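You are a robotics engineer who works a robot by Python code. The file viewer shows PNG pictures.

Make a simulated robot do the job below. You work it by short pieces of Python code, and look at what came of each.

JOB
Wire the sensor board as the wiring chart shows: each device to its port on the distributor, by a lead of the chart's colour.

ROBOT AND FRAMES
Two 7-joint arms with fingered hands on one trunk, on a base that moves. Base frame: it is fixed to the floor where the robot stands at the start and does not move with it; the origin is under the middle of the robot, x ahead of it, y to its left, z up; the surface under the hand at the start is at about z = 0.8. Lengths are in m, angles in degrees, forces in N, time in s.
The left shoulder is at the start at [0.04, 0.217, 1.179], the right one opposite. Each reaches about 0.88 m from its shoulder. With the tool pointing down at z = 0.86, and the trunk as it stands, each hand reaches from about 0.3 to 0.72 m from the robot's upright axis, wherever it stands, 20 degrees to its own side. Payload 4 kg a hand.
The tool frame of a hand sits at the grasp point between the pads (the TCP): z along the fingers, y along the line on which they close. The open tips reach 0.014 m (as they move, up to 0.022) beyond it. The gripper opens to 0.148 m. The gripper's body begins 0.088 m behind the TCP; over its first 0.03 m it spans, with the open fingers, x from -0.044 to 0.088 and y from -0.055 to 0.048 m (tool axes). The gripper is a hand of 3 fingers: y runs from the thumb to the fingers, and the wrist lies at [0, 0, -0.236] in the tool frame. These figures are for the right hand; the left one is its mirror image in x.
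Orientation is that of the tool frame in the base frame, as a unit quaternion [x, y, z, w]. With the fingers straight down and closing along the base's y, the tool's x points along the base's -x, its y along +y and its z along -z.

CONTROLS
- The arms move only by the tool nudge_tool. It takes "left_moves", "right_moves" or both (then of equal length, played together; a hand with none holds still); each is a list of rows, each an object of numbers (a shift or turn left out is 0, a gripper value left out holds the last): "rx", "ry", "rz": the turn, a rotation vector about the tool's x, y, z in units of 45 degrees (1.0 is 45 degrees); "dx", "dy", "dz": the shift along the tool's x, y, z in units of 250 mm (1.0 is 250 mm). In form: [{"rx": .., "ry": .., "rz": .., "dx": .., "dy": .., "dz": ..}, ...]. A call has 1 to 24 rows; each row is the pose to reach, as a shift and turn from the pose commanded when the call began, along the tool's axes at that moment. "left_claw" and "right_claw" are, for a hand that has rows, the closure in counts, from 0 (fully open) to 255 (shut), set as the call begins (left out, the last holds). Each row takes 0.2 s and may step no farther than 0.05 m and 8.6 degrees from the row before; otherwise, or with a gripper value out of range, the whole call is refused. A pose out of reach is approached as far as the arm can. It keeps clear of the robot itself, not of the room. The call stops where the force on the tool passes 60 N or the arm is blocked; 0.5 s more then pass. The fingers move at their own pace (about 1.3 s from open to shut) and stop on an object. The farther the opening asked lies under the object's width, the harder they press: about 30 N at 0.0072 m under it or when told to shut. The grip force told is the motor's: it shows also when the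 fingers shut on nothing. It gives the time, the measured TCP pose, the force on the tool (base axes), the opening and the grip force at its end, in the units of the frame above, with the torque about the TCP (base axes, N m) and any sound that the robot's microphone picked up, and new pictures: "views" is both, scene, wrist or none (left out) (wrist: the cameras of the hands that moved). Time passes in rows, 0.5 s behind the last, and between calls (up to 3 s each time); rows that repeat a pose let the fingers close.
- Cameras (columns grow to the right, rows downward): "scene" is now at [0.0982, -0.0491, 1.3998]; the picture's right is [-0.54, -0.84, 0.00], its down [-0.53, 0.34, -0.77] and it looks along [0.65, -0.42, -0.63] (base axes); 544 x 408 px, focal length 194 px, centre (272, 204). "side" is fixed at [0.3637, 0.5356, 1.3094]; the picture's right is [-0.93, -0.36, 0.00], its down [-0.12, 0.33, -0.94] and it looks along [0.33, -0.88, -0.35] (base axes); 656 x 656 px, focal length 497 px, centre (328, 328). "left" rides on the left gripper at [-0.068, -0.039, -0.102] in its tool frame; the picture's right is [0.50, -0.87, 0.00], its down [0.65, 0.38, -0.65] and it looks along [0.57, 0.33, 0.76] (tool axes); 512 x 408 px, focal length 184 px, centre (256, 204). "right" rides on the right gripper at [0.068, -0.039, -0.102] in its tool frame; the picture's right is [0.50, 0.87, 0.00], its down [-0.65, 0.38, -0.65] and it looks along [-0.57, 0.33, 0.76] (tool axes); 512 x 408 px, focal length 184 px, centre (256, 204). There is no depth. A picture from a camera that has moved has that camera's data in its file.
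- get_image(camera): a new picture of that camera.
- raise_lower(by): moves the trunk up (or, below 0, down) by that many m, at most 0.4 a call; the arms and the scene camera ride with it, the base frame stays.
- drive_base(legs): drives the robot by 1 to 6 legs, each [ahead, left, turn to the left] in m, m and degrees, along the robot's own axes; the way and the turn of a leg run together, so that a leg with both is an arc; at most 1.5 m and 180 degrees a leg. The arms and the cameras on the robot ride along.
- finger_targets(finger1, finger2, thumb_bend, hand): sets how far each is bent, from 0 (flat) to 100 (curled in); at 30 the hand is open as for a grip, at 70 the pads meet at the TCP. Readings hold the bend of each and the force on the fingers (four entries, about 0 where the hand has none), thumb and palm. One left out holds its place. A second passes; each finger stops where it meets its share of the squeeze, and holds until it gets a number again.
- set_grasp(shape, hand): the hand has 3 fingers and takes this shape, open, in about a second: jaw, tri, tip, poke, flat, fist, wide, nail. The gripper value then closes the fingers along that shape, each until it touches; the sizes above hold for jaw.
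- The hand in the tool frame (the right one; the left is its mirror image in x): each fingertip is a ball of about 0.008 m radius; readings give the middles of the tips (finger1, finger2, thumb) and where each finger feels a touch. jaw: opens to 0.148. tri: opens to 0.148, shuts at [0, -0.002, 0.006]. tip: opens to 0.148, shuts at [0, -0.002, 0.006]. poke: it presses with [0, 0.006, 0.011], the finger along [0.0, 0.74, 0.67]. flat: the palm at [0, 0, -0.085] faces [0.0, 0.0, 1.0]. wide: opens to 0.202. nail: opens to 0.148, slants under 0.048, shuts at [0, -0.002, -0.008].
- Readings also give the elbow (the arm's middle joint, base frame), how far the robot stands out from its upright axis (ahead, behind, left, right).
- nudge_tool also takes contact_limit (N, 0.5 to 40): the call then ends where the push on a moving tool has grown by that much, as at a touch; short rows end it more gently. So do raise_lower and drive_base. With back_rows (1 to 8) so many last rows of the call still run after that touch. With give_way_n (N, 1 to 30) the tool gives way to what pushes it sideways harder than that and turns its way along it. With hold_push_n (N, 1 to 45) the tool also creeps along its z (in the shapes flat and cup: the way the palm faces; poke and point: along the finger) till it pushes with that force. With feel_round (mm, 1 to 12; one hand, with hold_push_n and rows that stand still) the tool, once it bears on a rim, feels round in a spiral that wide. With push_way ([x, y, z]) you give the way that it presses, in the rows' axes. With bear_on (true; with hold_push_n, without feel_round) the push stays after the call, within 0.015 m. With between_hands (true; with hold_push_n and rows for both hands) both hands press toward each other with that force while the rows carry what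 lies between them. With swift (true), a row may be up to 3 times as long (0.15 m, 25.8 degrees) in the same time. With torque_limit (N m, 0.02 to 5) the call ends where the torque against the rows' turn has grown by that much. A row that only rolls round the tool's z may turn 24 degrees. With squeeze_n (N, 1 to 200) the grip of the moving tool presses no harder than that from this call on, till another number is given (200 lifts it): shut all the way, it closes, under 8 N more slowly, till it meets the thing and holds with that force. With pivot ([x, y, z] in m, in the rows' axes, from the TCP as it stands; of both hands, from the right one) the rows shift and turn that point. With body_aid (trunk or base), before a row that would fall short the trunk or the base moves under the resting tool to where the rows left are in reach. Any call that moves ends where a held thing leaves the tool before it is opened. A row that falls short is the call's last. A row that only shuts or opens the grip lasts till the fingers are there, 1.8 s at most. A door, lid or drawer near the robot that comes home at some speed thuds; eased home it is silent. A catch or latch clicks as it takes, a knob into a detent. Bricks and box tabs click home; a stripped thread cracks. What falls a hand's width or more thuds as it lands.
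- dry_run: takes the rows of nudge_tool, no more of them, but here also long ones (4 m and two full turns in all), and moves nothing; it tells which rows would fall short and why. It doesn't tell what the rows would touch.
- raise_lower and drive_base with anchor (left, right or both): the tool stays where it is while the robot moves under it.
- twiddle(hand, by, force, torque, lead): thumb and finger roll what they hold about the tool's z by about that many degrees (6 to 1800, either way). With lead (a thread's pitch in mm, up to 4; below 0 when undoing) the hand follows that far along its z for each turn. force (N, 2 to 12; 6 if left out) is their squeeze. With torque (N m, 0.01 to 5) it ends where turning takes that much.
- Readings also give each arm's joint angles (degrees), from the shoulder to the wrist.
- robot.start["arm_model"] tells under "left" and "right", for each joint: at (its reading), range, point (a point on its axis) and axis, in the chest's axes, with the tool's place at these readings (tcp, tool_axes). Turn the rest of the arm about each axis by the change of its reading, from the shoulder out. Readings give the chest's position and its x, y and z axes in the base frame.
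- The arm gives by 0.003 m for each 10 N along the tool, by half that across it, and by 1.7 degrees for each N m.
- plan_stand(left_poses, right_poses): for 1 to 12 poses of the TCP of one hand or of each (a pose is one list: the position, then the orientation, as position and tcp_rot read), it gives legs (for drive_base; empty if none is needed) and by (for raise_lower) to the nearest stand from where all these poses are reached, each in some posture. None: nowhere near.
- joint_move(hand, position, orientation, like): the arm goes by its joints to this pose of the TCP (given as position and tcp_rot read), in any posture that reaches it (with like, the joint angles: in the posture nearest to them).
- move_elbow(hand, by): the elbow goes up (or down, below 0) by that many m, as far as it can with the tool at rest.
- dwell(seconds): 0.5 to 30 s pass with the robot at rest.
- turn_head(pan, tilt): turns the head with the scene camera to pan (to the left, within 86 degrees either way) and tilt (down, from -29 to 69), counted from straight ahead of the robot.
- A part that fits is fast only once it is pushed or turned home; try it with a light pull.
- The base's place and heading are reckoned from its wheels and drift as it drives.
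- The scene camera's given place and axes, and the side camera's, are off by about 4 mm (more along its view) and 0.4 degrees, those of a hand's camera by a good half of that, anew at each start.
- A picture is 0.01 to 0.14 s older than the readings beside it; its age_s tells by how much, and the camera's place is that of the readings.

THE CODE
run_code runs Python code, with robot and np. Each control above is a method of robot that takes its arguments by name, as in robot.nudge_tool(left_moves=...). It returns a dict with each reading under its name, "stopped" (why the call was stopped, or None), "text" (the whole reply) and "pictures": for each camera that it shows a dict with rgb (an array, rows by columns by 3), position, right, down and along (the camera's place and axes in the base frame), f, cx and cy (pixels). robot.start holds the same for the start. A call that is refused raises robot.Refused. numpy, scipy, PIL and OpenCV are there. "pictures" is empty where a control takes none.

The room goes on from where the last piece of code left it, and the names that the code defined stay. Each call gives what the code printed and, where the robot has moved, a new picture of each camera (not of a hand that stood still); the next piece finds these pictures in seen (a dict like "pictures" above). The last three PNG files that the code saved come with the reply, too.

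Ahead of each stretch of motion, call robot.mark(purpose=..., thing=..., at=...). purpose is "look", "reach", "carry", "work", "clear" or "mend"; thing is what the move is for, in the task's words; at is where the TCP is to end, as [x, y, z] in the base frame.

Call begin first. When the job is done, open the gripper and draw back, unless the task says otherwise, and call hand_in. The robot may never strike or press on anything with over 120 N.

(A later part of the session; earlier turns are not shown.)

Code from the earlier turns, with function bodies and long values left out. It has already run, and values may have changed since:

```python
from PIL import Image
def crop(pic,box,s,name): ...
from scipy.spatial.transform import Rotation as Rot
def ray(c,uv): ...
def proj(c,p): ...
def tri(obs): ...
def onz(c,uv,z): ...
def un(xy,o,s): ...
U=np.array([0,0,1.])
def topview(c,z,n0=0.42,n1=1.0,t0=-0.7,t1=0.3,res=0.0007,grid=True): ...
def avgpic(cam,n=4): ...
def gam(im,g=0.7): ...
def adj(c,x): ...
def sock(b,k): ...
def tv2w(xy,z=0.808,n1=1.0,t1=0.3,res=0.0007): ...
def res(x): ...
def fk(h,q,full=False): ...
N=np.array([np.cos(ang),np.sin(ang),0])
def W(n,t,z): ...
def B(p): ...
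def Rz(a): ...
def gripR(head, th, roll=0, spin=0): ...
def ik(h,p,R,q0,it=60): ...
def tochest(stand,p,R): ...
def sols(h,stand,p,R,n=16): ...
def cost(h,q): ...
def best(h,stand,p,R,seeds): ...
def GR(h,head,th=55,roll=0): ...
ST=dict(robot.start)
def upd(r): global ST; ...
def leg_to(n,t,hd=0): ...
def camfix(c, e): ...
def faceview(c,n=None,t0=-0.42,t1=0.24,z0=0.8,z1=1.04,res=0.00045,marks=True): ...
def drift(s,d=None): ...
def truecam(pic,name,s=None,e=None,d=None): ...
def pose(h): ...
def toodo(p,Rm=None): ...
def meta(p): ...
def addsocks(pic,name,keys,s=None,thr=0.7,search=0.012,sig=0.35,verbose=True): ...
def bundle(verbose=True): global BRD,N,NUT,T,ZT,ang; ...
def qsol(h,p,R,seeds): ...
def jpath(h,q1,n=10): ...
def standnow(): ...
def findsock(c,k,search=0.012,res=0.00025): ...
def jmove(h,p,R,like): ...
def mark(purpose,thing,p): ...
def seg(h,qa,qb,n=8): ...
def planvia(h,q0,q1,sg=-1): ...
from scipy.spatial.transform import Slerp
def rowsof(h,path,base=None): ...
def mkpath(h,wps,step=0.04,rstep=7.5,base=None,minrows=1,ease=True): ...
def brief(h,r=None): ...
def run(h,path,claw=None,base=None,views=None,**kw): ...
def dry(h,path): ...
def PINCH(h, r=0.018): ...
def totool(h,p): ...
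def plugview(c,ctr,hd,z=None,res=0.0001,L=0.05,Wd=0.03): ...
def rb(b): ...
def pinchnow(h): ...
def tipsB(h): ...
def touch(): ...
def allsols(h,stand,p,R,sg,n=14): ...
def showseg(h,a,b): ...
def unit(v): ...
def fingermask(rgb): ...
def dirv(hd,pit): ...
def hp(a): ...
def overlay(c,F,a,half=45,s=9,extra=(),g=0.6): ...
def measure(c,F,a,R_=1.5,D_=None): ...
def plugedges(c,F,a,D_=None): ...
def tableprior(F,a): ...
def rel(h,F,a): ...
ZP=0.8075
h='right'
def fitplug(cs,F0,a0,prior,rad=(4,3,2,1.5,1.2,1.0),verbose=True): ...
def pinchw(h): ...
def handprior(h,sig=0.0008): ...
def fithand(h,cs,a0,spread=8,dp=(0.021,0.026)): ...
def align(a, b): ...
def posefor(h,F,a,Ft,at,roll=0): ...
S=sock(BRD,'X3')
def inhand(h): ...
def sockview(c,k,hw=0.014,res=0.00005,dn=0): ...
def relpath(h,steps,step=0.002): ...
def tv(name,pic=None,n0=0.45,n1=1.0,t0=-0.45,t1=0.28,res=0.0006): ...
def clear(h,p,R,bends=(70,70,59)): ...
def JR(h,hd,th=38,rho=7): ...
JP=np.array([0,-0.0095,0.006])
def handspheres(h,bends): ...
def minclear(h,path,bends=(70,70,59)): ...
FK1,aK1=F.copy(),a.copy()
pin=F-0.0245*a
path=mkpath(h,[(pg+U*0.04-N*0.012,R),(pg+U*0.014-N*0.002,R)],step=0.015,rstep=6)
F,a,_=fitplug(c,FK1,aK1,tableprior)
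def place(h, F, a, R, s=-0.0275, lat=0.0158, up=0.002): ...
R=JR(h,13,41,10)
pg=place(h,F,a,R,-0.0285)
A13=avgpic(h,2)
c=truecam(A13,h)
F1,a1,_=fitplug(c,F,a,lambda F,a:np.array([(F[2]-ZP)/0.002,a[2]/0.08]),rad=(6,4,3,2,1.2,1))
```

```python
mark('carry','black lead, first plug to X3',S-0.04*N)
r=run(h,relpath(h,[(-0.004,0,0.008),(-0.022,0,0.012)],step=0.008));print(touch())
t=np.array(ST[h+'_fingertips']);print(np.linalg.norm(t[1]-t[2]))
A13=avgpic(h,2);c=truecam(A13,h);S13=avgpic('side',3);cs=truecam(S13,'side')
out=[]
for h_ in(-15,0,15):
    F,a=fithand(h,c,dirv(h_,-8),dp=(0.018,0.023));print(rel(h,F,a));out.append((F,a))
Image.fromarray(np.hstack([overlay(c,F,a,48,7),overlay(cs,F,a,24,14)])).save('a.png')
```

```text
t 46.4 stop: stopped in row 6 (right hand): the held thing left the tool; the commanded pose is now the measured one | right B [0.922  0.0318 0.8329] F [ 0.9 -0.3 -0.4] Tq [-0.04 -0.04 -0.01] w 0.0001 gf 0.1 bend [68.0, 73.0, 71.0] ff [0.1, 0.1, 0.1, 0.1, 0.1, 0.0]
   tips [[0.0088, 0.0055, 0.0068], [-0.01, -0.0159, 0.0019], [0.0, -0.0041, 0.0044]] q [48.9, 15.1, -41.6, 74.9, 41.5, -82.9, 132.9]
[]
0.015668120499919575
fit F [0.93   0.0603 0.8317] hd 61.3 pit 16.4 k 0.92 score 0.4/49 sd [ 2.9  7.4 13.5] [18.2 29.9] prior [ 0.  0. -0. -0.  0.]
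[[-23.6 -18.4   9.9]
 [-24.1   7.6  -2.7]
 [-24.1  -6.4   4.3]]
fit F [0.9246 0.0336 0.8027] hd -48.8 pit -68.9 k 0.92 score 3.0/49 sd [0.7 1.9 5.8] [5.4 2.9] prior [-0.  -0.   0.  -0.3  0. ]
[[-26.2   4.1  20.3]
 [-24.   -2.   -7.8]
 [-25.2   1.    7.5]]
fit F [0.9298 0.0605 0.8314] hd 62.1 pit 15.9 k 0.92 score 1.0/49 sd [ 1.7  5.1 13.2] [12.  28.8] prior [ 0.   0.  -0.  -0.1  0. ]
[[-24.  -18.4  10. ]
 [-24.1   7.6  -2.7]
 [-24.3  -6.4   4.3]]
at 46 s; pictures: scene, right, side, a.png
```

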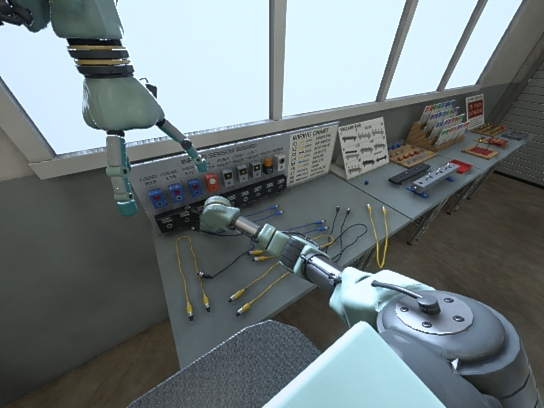

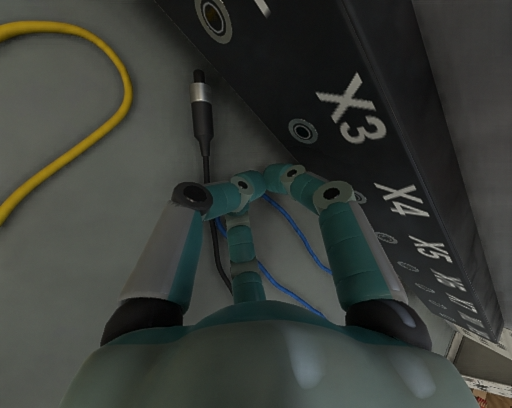

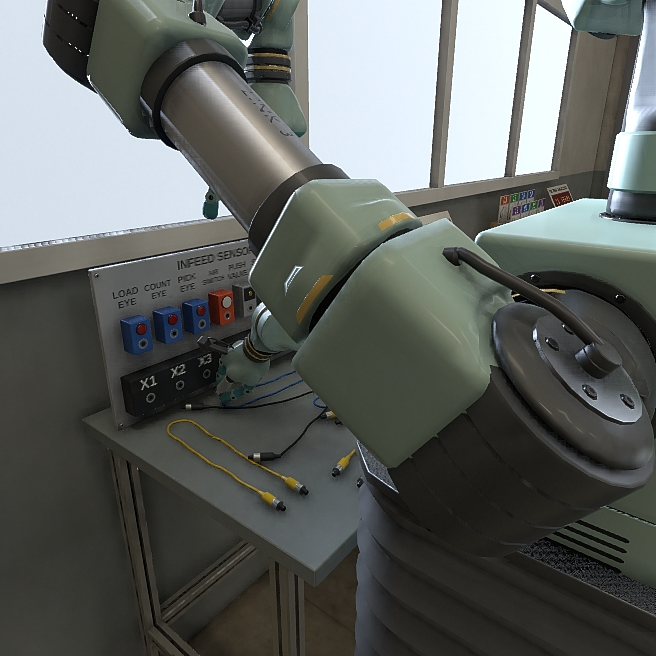

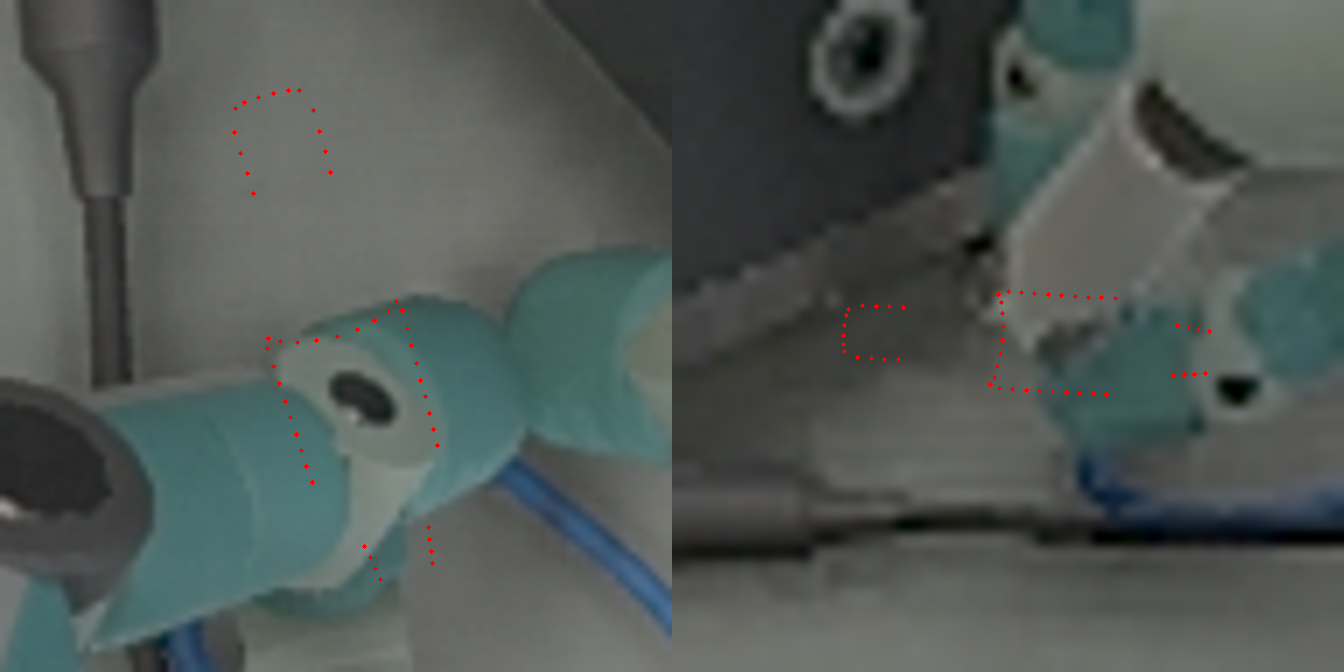

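```python
L0=avgpic('left',2);cl=truecam(L0,'left');Sd=avgpic('side',2);cs=truecam(Sd,'side')
p=onz(cs,(257,457),ZP);p2=onz(cs,(274,456),ZP);print(B(p),B(p2))
F,a,_=fitplug([cs],p+0.005*unit(p-p2),unit(p-p2),tableprior,rad=(1.5,1.5,1.2,1))
FK2,aK2=F.copy(),a.copy()
hd=hp(a)[0];R=JR(h,hd,0,0);pg=F-0.019*a+U*0.008
p0,R0=pose(h)
Rm=Slerp([0,1],Rot.from_matrix([R0,R]))(0.25).as_matrix()
path=mkpath(h,[(p0+W(-0.04,0.01,0.045),Rm),(pg+U*0.05,R)],step=0.035);print(len(path),minclear(h,path,(58,58,58)));dry(h,path)
print(qsol(h,pg,R,[ST['right_joint angles']]))
Image.fromarray(overlay(cs,F,a,30,12)).save('a.png')
```

```text
[0.7248 0.1301 0.8075] [0.7041 0.1101 0.8075]
fit F [0.7284 0.1347 0.8075] hd 43.8 pit 0.1 k 0.99 score 47.6/53 sd [0.7 1.1 0.8] [1.9 1.1] prior [0.  0.1 0.9]
9 {'dist': 10.4, 'dev': 30.0, 'plate': 46.4, 'table': 26.6}
every row is in reach
right fingertips at the last pose, as now bent (base frame): [[0.733, -0.099, 0.859], [0.706, -0.088, 0.864], [0.721, -0.094, 0.862]]
(np.float64(12.898595327705948), array([  50.0586,    9.0552,  -47.4114,   86.0782,  105.4122, -149.9192,  159.1014]))
at 46 s; pictures: scene, side, a.png
```

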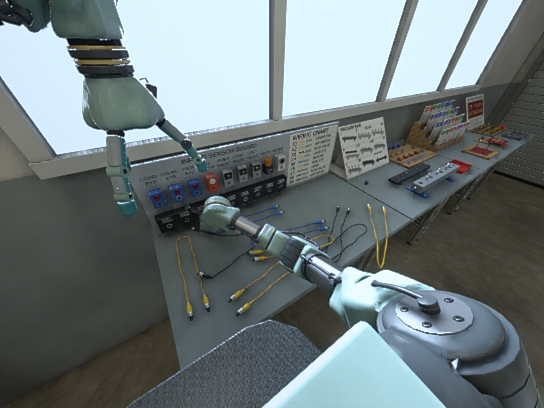

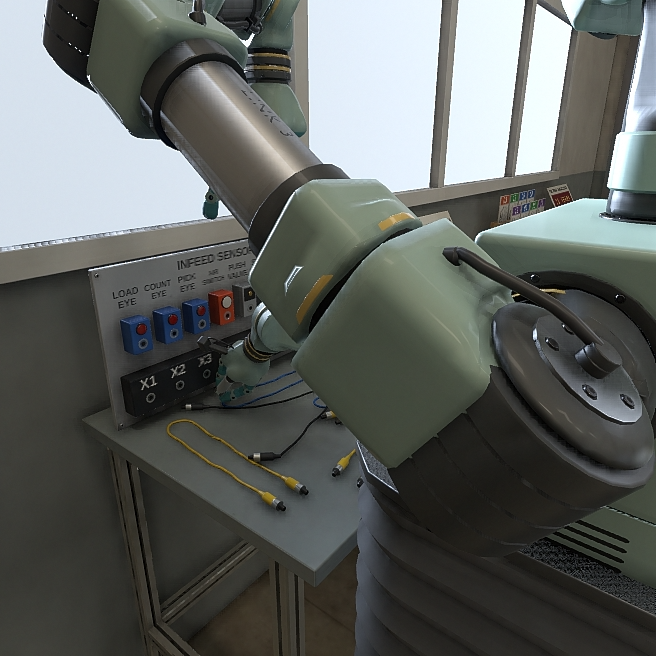

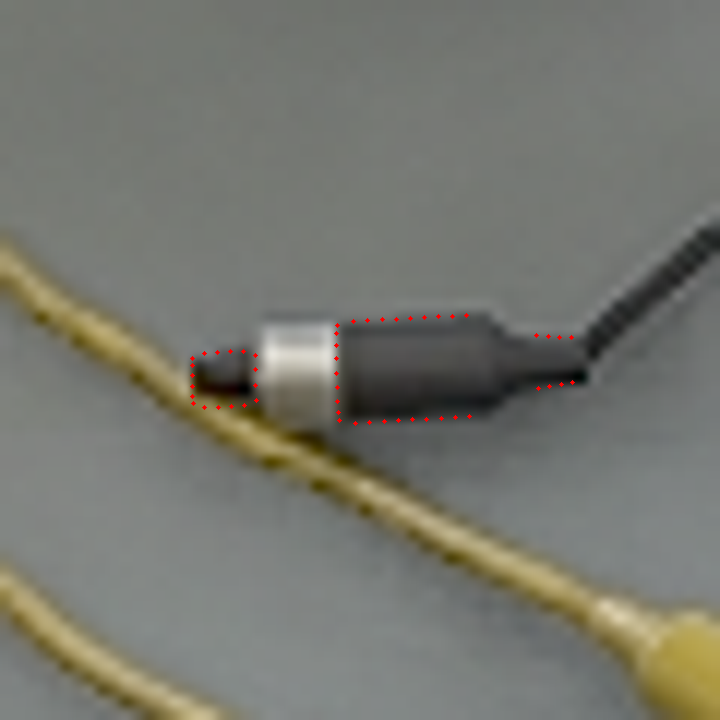

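```python
mark('reach','black lead, free plug',pg)
r=run(h,path,claw=182);print(ST[h+'_shape'])
A14=avgpic(h,2);c=truecam(A14,h)
F,a,_=fitplug(c,FK2,aK2,tableprior);print(rel(h,F,a))
Image.fromarray(overlay(c,F,a,60,7)).save('a.png')
```

```text
t 48.8 stop: None | right B [0.7148 0.121  0.8678] F [-0.3 -0.2  0.2] Tq [-0.   -0.02  0.01] w 0.043 gf 0.1 bend [59.0, 59.0, 58.0] ff [0.1, 0.0, 0.0, 0.1, 0.0, 0.0]
   tips [[0.0248, 0.0141, 0.0063], [-0.025, 0.014, 0.0062], [0.0, -0.0291, 0.0062]] q [66.9, 16.7, -67.4, 90.4, 115.0, -132.1, 160.8]
jaw
fit F [0.7255 0.1345 0.8078] hd 41.9 pit 0.2 k 0.96 score 41.7/49 sd [0.2 0.3 0.8] [0.4 1.1] prior [0.3 0.2 0.5]
[[  8.5 -16.3  53.8]
 [-41.3 -17.7  54.1]
 [-17.7  26.1  53.7]]
at 49 s; pictures: scene, right, side, a.png
```

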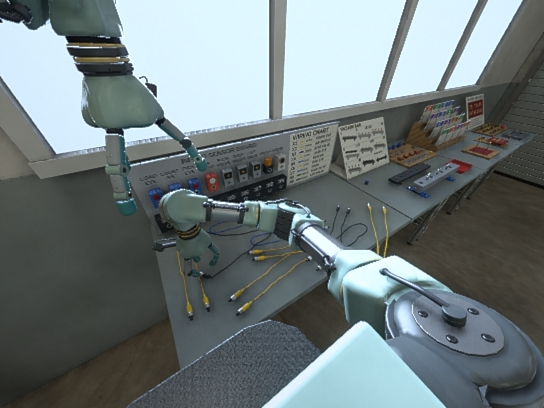

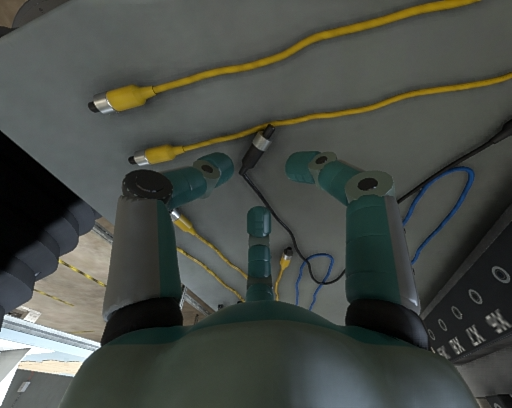

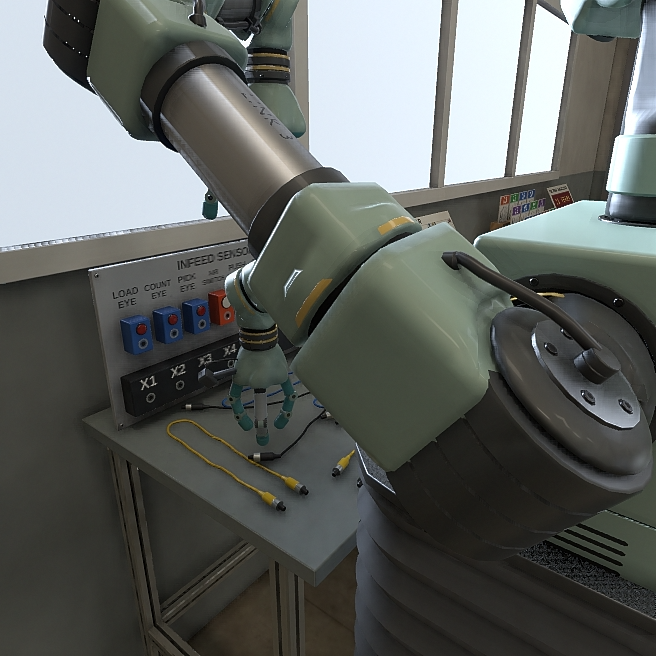

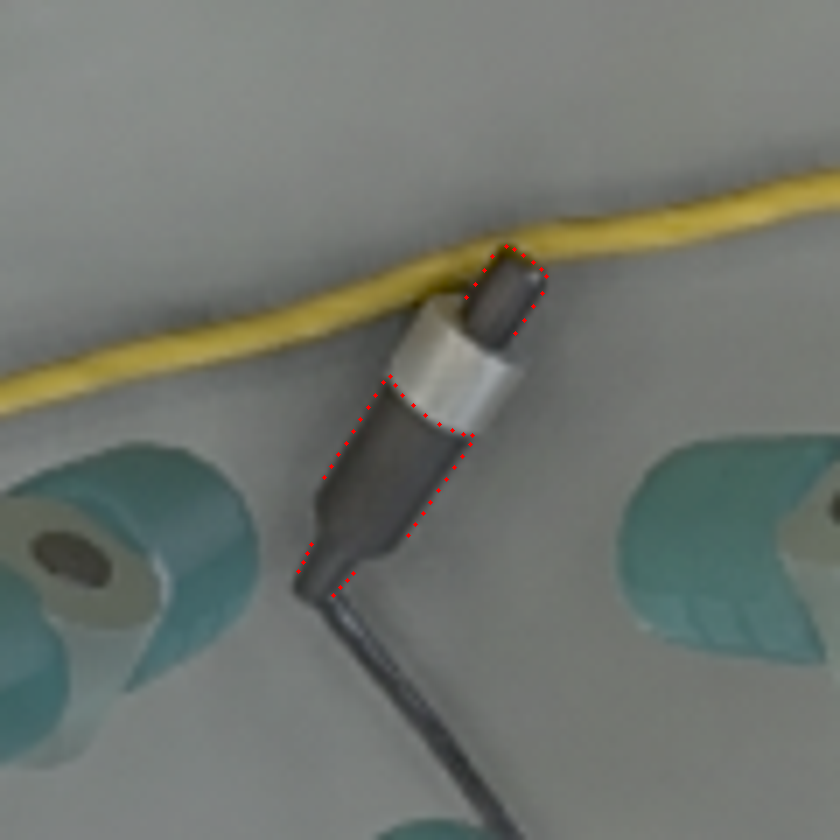

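```python
r=upd(robot.finger_targets(finger1=68,finger2=68,thumb_bend=59,hand=h));brief(h)
def placeA(h,F,a,R,s=-0.020,lat=0.0158,up=0.002):
    sg=1 if h=='right' else -1;l=unit(np.cross(U,a));t=np.array(ST[h+'_fingertips'][:2]).mean(0)
    return F+s*a-sg*lat*l+U*up-R@t
R=JR(h,hp(a)[0],0,0);pg=placeA(h,F,a,R)
r=run(h,mkpath(h,[(pg+U*0.008,R)],step=0.02),squeeze_n=5);print(rel(h,F,a))
pg=placeA(h,F,a,R,up=-0.001)
r=run(h,mkpath(h,[(pg,R)],step=0.002,ease=False),contact_limit=2.5);print(rel(h,F,a),touch())
A14=avgpic(h,1);c=truecam(A14,h)
Image.fromarray(overlay(c,F,a,60,7)).save('a.png')
```

```text
t 49.8 stop: None | right B [0.7148 0.1202 0.8649] F [0.4 0.3 1.3] Tq [ 0.   -0.01  0.01] w 0.0203 gf 0.0 bend [68.0, 68.0, 59.0] ff [0.0, 0.0, 0.0, 0.1, 0.0, 0.0]
   tips [[0.0109, 0.0062, 0.0064], [-0.0106, 0.0057, 0.0066], [-0.0001, -0.0288, 0.0065]] q [66.8, 16.8, -67.2, 90.2, 115.1, -132.0, 160.5]
t 51.2 stop: None | right B [0.7151 0.1132 0.825 ] F [-0.7  0.2 -0.6] Tq [ 0.   -0.01  0.04] w 0.0203 gf 0.1 bend [68.0, 68.0, 59.0] ff [0.0, 0.0, 0.0, 0.0, 0.0, 0.0]
   tips [[0.0102, 0.0058, 0.0058], [-0.0106, 0.0057, 0.0066], [-0.0001, -0.0288, 0.0065]] q [61.4, 16.7, -65.6, 87.8, 107.3, -128.2, 155.5]
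[[-11.6 -14.6  11.5]
 [-32.4 -14.6  10.7]
 [-22.2  19.9  11. ]]
t 53.1 stop: stopped in row 7 (right hand): the force on the tool changed by as much as was asked; the commanded pose now lies on the row's line, as far along as the tool got | right B [0.7185 0.1159 0.8172] F [-0.7 -2.   0.9] Tq [-0.01 -0.    0.05] w 0.02 gf 0.1 bend [68.0, 68.0, 59.0] ff [0.1, 0.0, 0.0, 0.0, 0.1, 0.1]
   tips [[0.0102, 0.0058, 0.0058], [-0.0106, 0.0057, 0.0066], [-0.0001, -0.0288, 0.0065]] q [61.0, 16.1, -66.0, 86.5, 105.9, -127.6, 155.0]
[[ -7.4 -15.    3.6]
 [-28.2 -14.8   3. ]
 [-17.6  19.7   3. ]] []
at 53 s; pictures: scene, right, side, a.png
```

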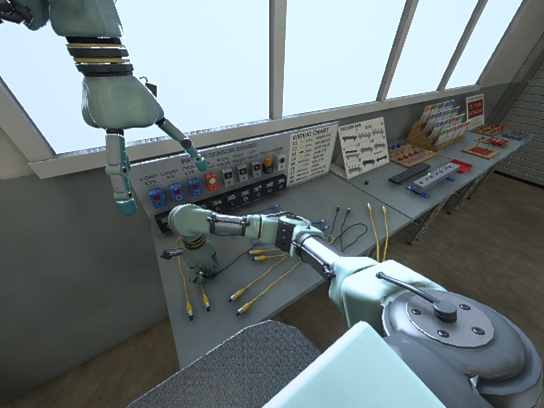

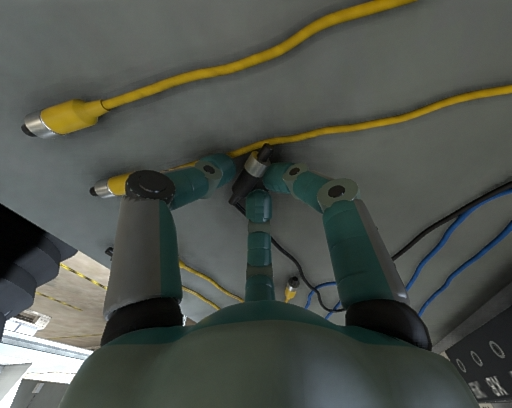

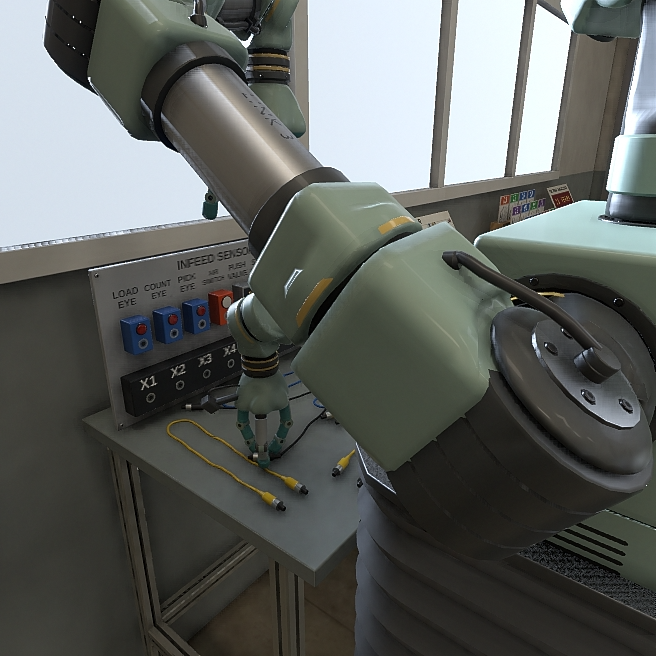

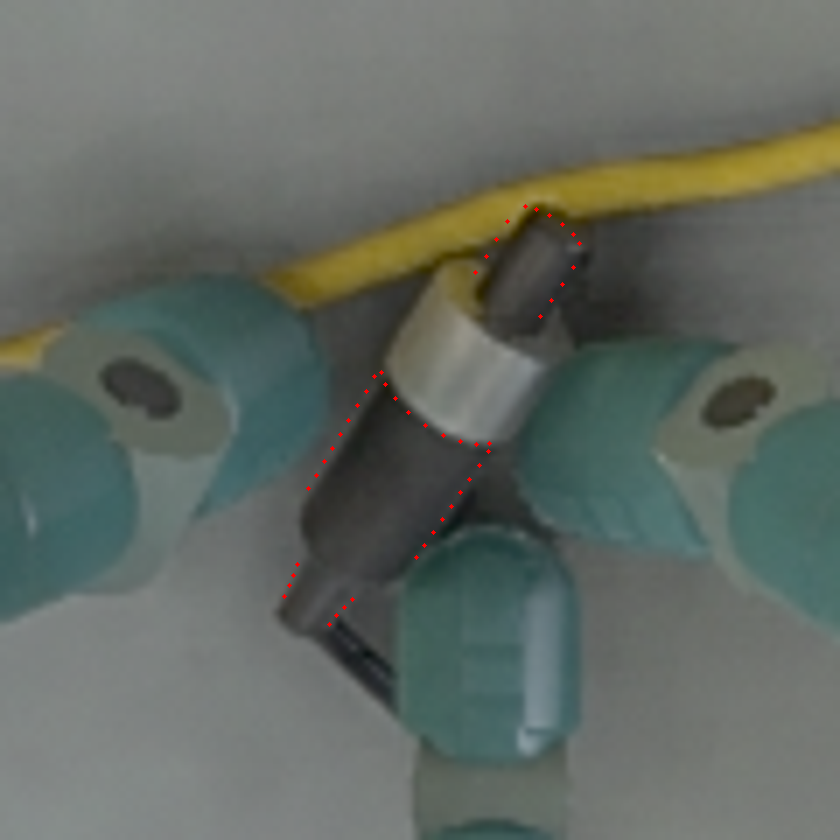

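```python
p0,R0=pose(h);l=np.cross(U,a)
r=run(h,mkpath(h,[(p0-U*0.0017-a*0.002-l*0.0003,R0)],step=0.003,ease=False));print(rel(h,F,a),touch())
r=upd(robot.finger_targets(thumb_bend=68,hand=h));brief(h);print(rel(h,F,a),touch())
A14=avgpic(h,1);c=truecam(A14,h)
Image.fromarray(overlay(c,F,a,60,7)).save('a.png')
```

```text
t 53.9 stop: None | right B [0.7173 0.1145 0.8166] F [1.1 1.6 2. ] Tq [ 0.11 -0.01 -0.05] w 0.0199 gf 0.0 bend [68.0, 68.0, 59.0] ff [0.1, 0.0, 0.1, 0.0, 0.1, 0.1]
   tips [[0.0102, 0.0058, 0.0058], [-0.0106, 0.0057, 0.0066], [-0.0002, -0.0265, 0.007]] q [60.8, 16.4, -66.0, 87.1, 105.8, -127.4, 155.2]
[[ -9.2 -15.3   3.1]
 [-30.  -15.1   2.4]
 [-19.5  17.1   1.9]] []
t 55.3 stop: None | right B [0.7161 0.1159 0.8201] F [-2.   2.8  8.8] Tq [0.24 0.18 0.  ] w 0.0169 gf 0.3 bend [68.0, 68.0, 64.0] ff [0.1, 0.1, 0.0, 0.1, 0.2, 0.1]
   tips [[0.0102, 0.0058, 0.0058], [-0.0106, 0.0057, 0.0066], [0.0001, -0.0259, 0.0086]] q [61.0, 16.4, -65.8, 87.0, 106.2, -127.3, 155.0]
[[ -9.2 -13.3   6.5]
 [-30.  -13.1   5.8]
 [-19.2  18.4   4. ]] []
at 55 s; pictures: scene, right, side, a.png
```

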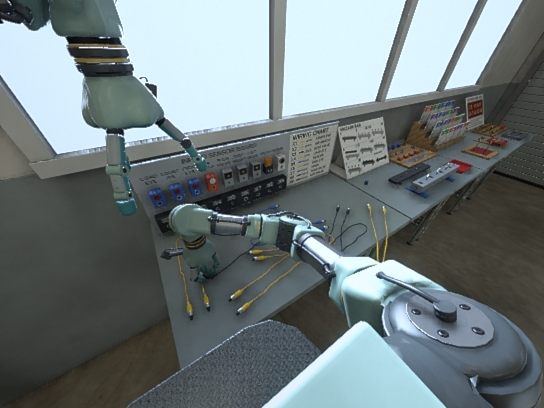

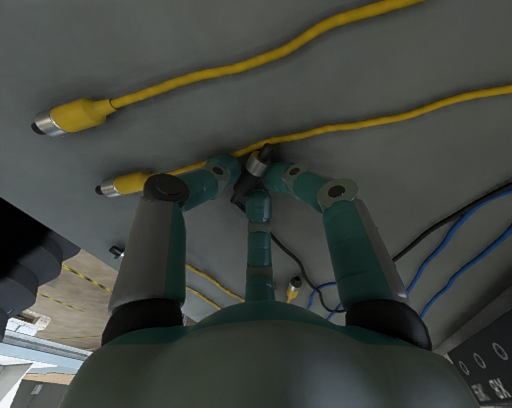

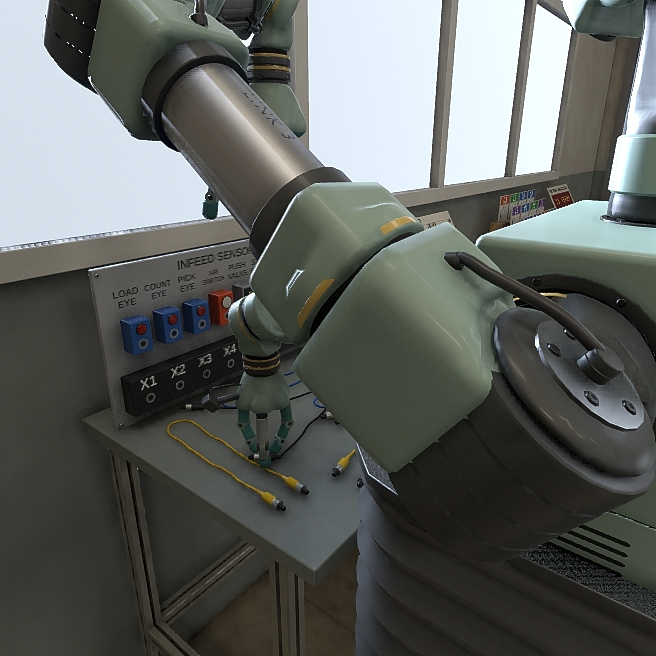

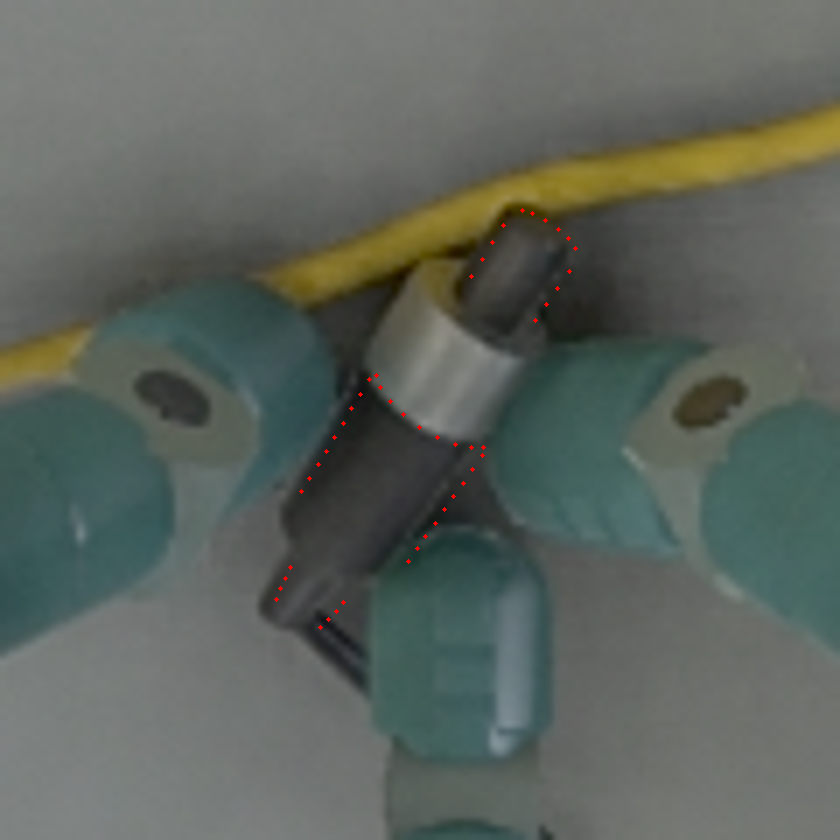

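```python
r=upd(robot.finger_targets(thumb_bend=60.5,hand=h));brief(h)
r=run(h,relpath(h,[(0,0,0.007)],step=0.004))
A14=avgpic(h,1);c=truecam(A14,h)
F,a,_=fitplug(c,F,a,tableprior);print(rel(h,F,a))
Image.fromarray(overlay(c,F,a,60,7)).save('a.png')
Image.fromarray(plugview(c,F-0.02*a-U*0.005,hp(a)[0])).save('b.png')
```

```text
t 57.6 stop: None | right B [0.7175 0.1148 0.8158] F [ 0.6 -0.2  2.7] Tq [ 0.1   0.08 -0.03] w 0.0188 gf 0.1 bend [68.0, 68.0, 60.0] ff [0.0, 0.0, 0.1, 0.1, 0.1, 0.0]
   tips [[0.0102, 0.0058, 0.0058], [-0.0106, 0.0057, 0.0066], [-0.0005, -0.026, 0.0049]] q [60.8, 16.4, -66.0, 87.0, 105.8, -127.4, 155.1]
t 58.5 stop: None | right B [0.7156 0.1155 0.8212] F [-0.1  0.8  0.8] Tq [-0.   -0.02 -0.03] w 0.0195 gf 0.2 bend [68.0, 68.0, 60.0] ff [0.0, 0.0, 0.1, 0.1, 0.0, 0.0]
   tips [[0.0102, 0.0058, 0.0058], [-0.0106, 0.0057, 0.0066], [-0.0003, -0.0266, 0.0063]] q [61.7, 16.6, -66.5, 87.7, 106.9, -127.8, 156.0]
fit F [0.7238 0.1339 0.8077] hd 42.0 pit -0.2 k 0.91 score 22.9/49 sd [0.3 0.4 0.8] [0.5 1.1] prior [ 0.3 -0.2 -0.2]
[[ -8.3 -14.    7.6]
 [-29.1 -13.8   6.8]
 [-18.7  18.5   7. ]]
at 59 s; pictures: scene, right, side, a.png, b.png
```

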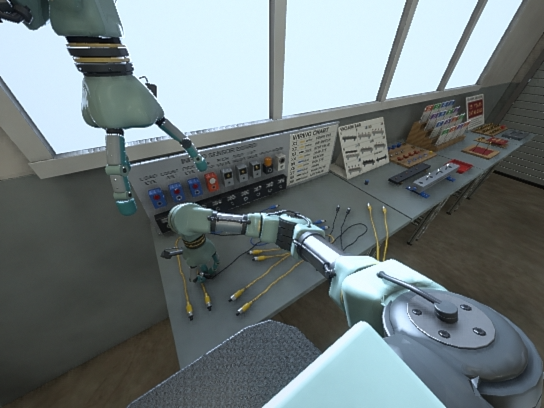

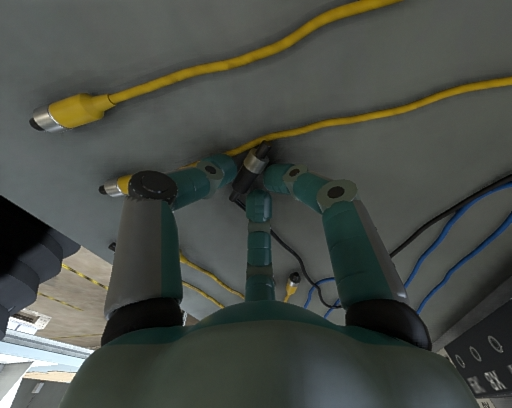

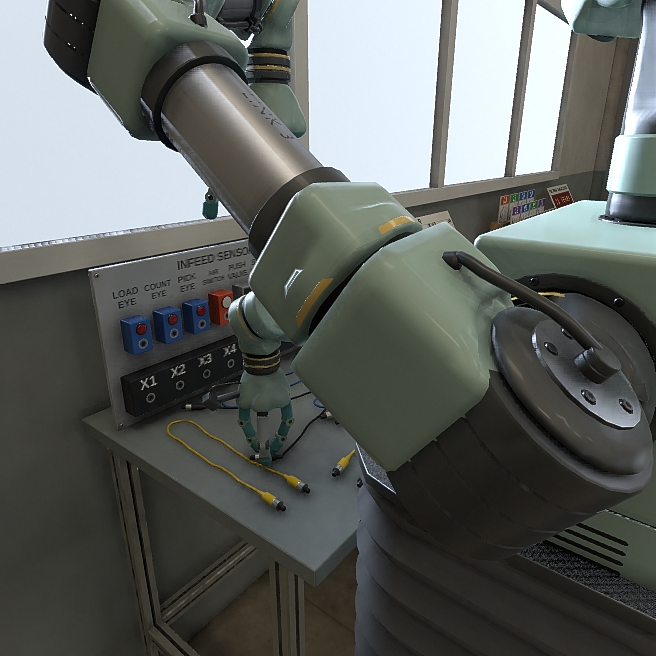

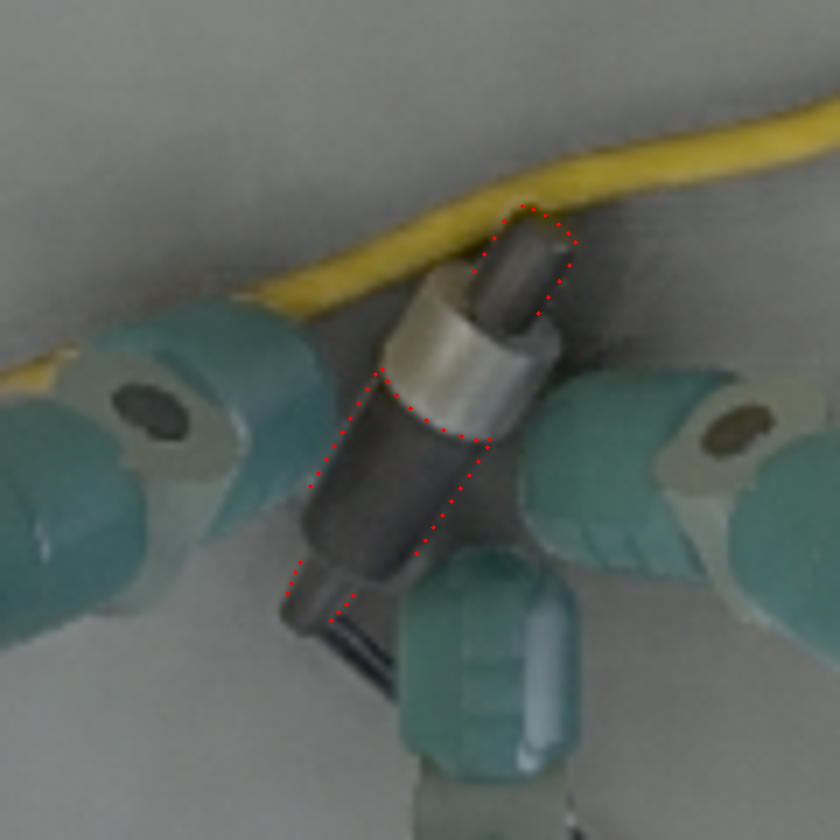

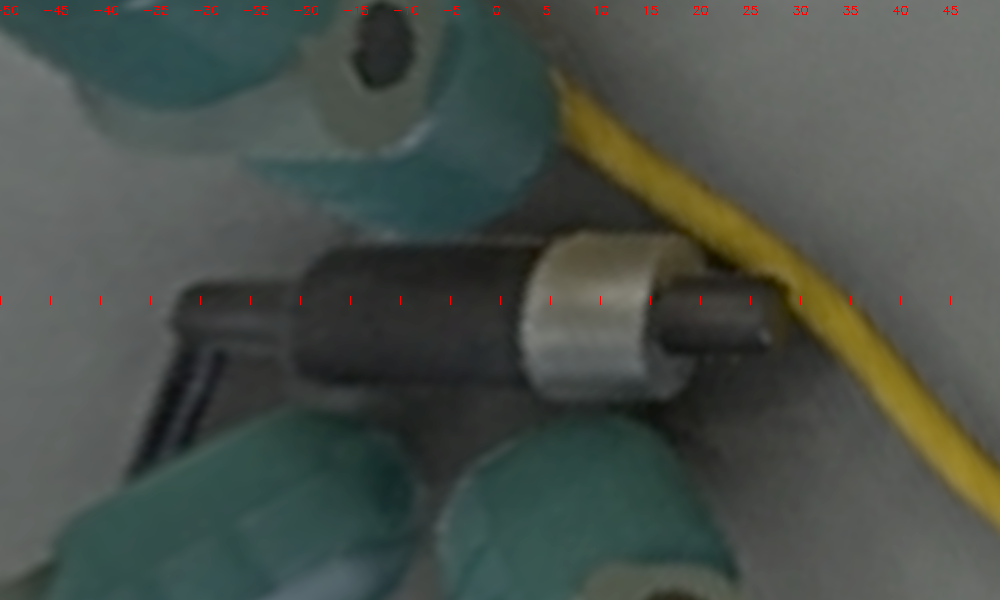

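```python
r=upd(robot.finger_targets(finger1=69.3,finger2=69.3,hand=h));brief(h)
p0,R0=pose(h);l=np.cross(U,a);rl=rel(h,F,a);print(rl)
dd=a*(-0.0225-rl[2,0]*1e-3)+l*(0.0155-rl[2,1]*1e-3)
r=run(h,mkpath(h,[(p0+dd,R0),(p0+dd-U*(rl[:,2].mean()*1e-3-0.0018),R0)],step=0.003,ease=False));print(rel(h,F,a),touch())
if abs(ST[h+'_force'][2])<2:
    r=upd(robot.finger_targets(thumb_bend=68,hand=h));brief(h);print(rel(h,F,a),touch())
A14=avgpic(h,1);c=truecam(A14,h)
Image.fromarray(overlay(c,F,a,60,7)).save('a.png')
```

```text
t 59.5 stop: None | right B [0.7157 0.1154 0.8212] F [-0.3  0.  -0.8] Tq [0.04 0.01 0.01] w 0.0187 gf 0.1 bend [69.0, 69.0, 60.0] ff [0.0, 0.1, 0.0, 0.0, 0.0, 0.0]
   tips [[0.0094, 0.0057, 0.0055], [-0.0092, 0.0052, 0.0066], [-0.0003, -0.0266, 0.0063]] q [61.7, 16.6, -66.6, 87.6, 106.9, -127.8, 156.1]
[[ -9.1 -14.1   7.9]
 [-27.7 -13.5   6.8]
 [-18.7  18.2   7. ]]
t 60.8 stop: None | right B [0.7162 0.109  0.8163] F [-0.4  0.6 -0.6] Tq [ 0.02  0.02 -0.02] w 0.0187 gf 0.1 bend [69.0, 69.0, 60.0] ff [0.0, 0.0, 0.0, 0.1, 0.1, 0.1]
   tips [[0.0094, 0.0057, 0.0055], [-0.0092, 0.0052, 0.0066], [-0.0003, -0.0266, 0.0063]] q [61.0, 17.3, -66.4, 87.9, 106.1, -127.2, 155.2]
[[-13.  -19.1   3. ]
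 [-31.6 -18.6   1.9]
 [-22.5  13.2   2.1]] []
t 62.1 stop: None | right B [0.7148 0.1101 0.8182] F [-1.3  0.3  2.6] Tq [ 0.08  0.05 -0.01] w 0.0142 gf 3.7 bend [69.0, 69.0, 65.0] ff [1.6, 0.5, 0.0, 0.1, 5.2, 0.1]
   tips [[0.0094, 0.0057, 0.0055], [-0.0081, 0.0054, 0.0053], [-0.0002, -0.0229, 0.0085]] q [61.1, 17.3, -66.3, 87.8, 106.4, -127.2, 155.1]
[[-13.3 -17.4   4.9]
 [-30.8 -17.1   5.1]
 [-22.8  11.2   1.9]] ['right_touch: [[0.0096, -0.0022, 0.0072], [-0.0078, -0.003, 0.0078], [0.001, -0.0218, 0.0153]]']
at 62 s; pictures: scene, right, side, a.png
```

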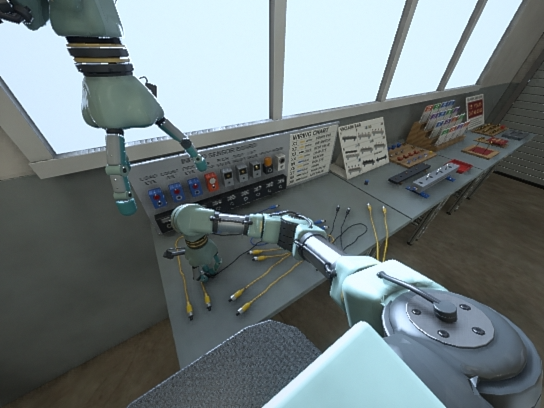

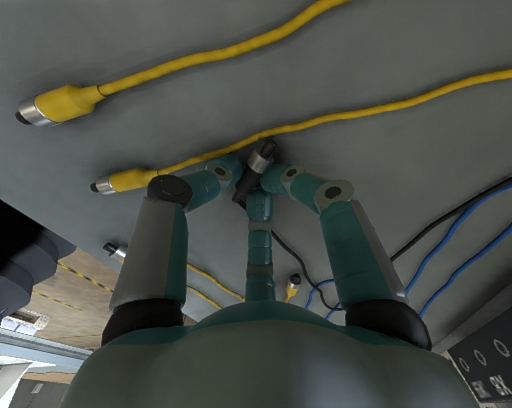

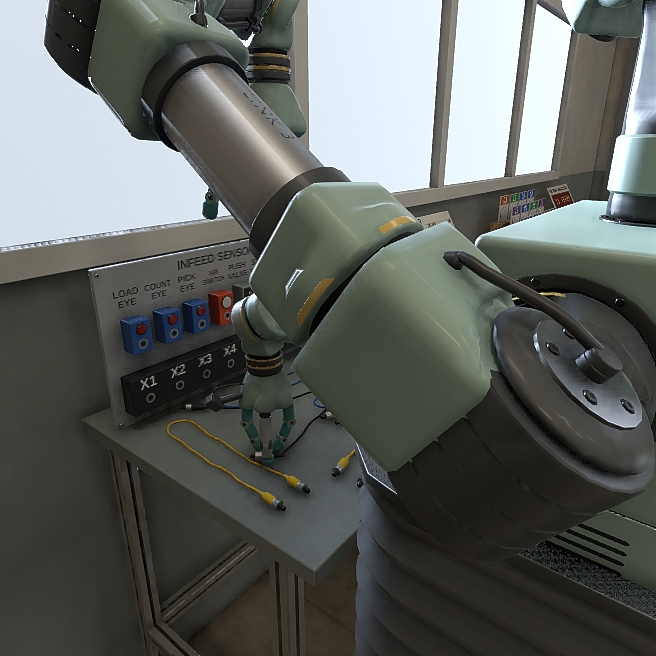

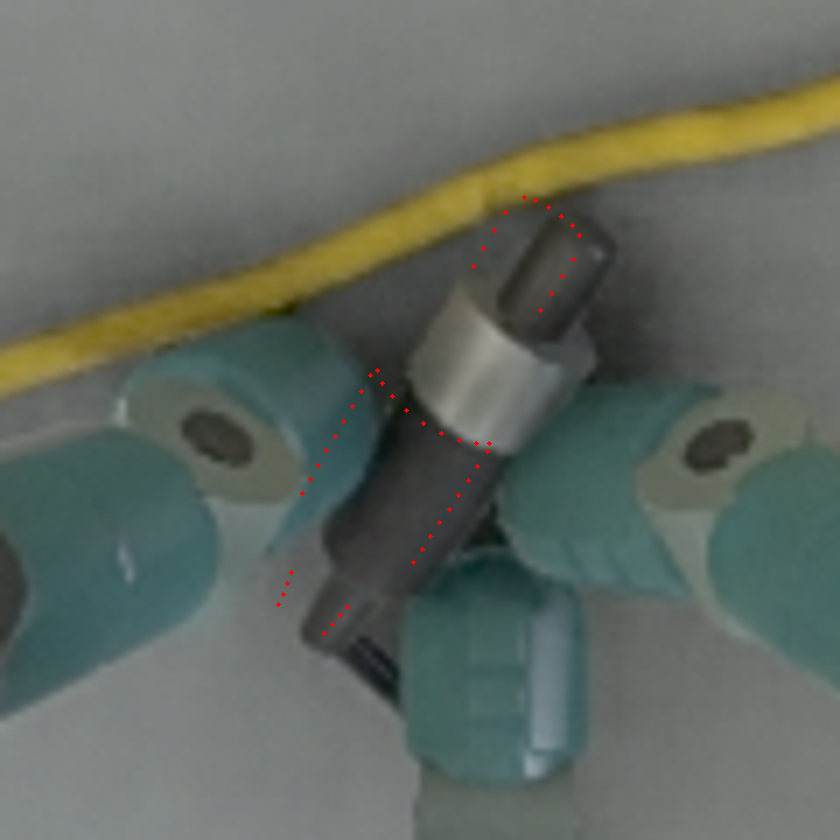

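```python
mark('carry','black lead, first plug to X3',S-0.04*N)
r=run(h,relpath(h,[(0,0,0.008),(0,0,0.018)],step=0.007));print(touch())
A14=avgpic(h,1);c=truecam(A14,h);S14=avgpic('side',2);cs=truecam(S14,'side')
def pinchw(h):
    p,R=pose(h);t=np.array(ST[h+'_fingertips']);m=(t[0]+t[1])/2
    d=unit(m-t[2]);return p+R@(t[2]+d*0.0137+[0,0,0.001]),R@d
F,a=fithand(h,c,a,dp=(0.021,0.024));print(rel(h,F,a))
Image.fromarray(np.hstack([overlay(c,F,a,48,7),overlay(cs,F,a,24,14)])).save('a.png')
```

```text
t 63.6 stop: None | right B [0.7158 0.1101 0.8419] F [-0.6 -1.1  0. ] Tq [ 0.   -0.01  0.01] w 0.0137 gf 3.8 bend [68.0, 68.0, 65.0] ff [2.3, 1.7, 0.1, 0.0, 4.0, 0.0]
   tips [[0.008, 0.0054, 0.0069], [-0.0088, 0.0049, 0.0074], [0.0003, -0.0223, 0.0089]] q [64.7, 18.0, -68.0, 89.4, 110.9, -128.3, 158.1]
['right_touch: [[0.0085, -0.0006, 0.0078], [-0.0081, -0.0017, 0.0088], [0.0005, -0.0162, 0.0084]]']
fit F [0.7281 0.1303 0.8331] hd 40.1 pit -0.7 k 0.95 score 28.3/49 sd [0.2 0.3 0.8] [0.6 2.2] prior [-2.2  0.4  0.2  0.   0.4]
[[-14.3 -12.8   1.7]
 [-31.1 -12.7   1.1]
 [-22.8  14.7  -0.5]]
at 64 s; pictures: scene, right, side, a.png
```

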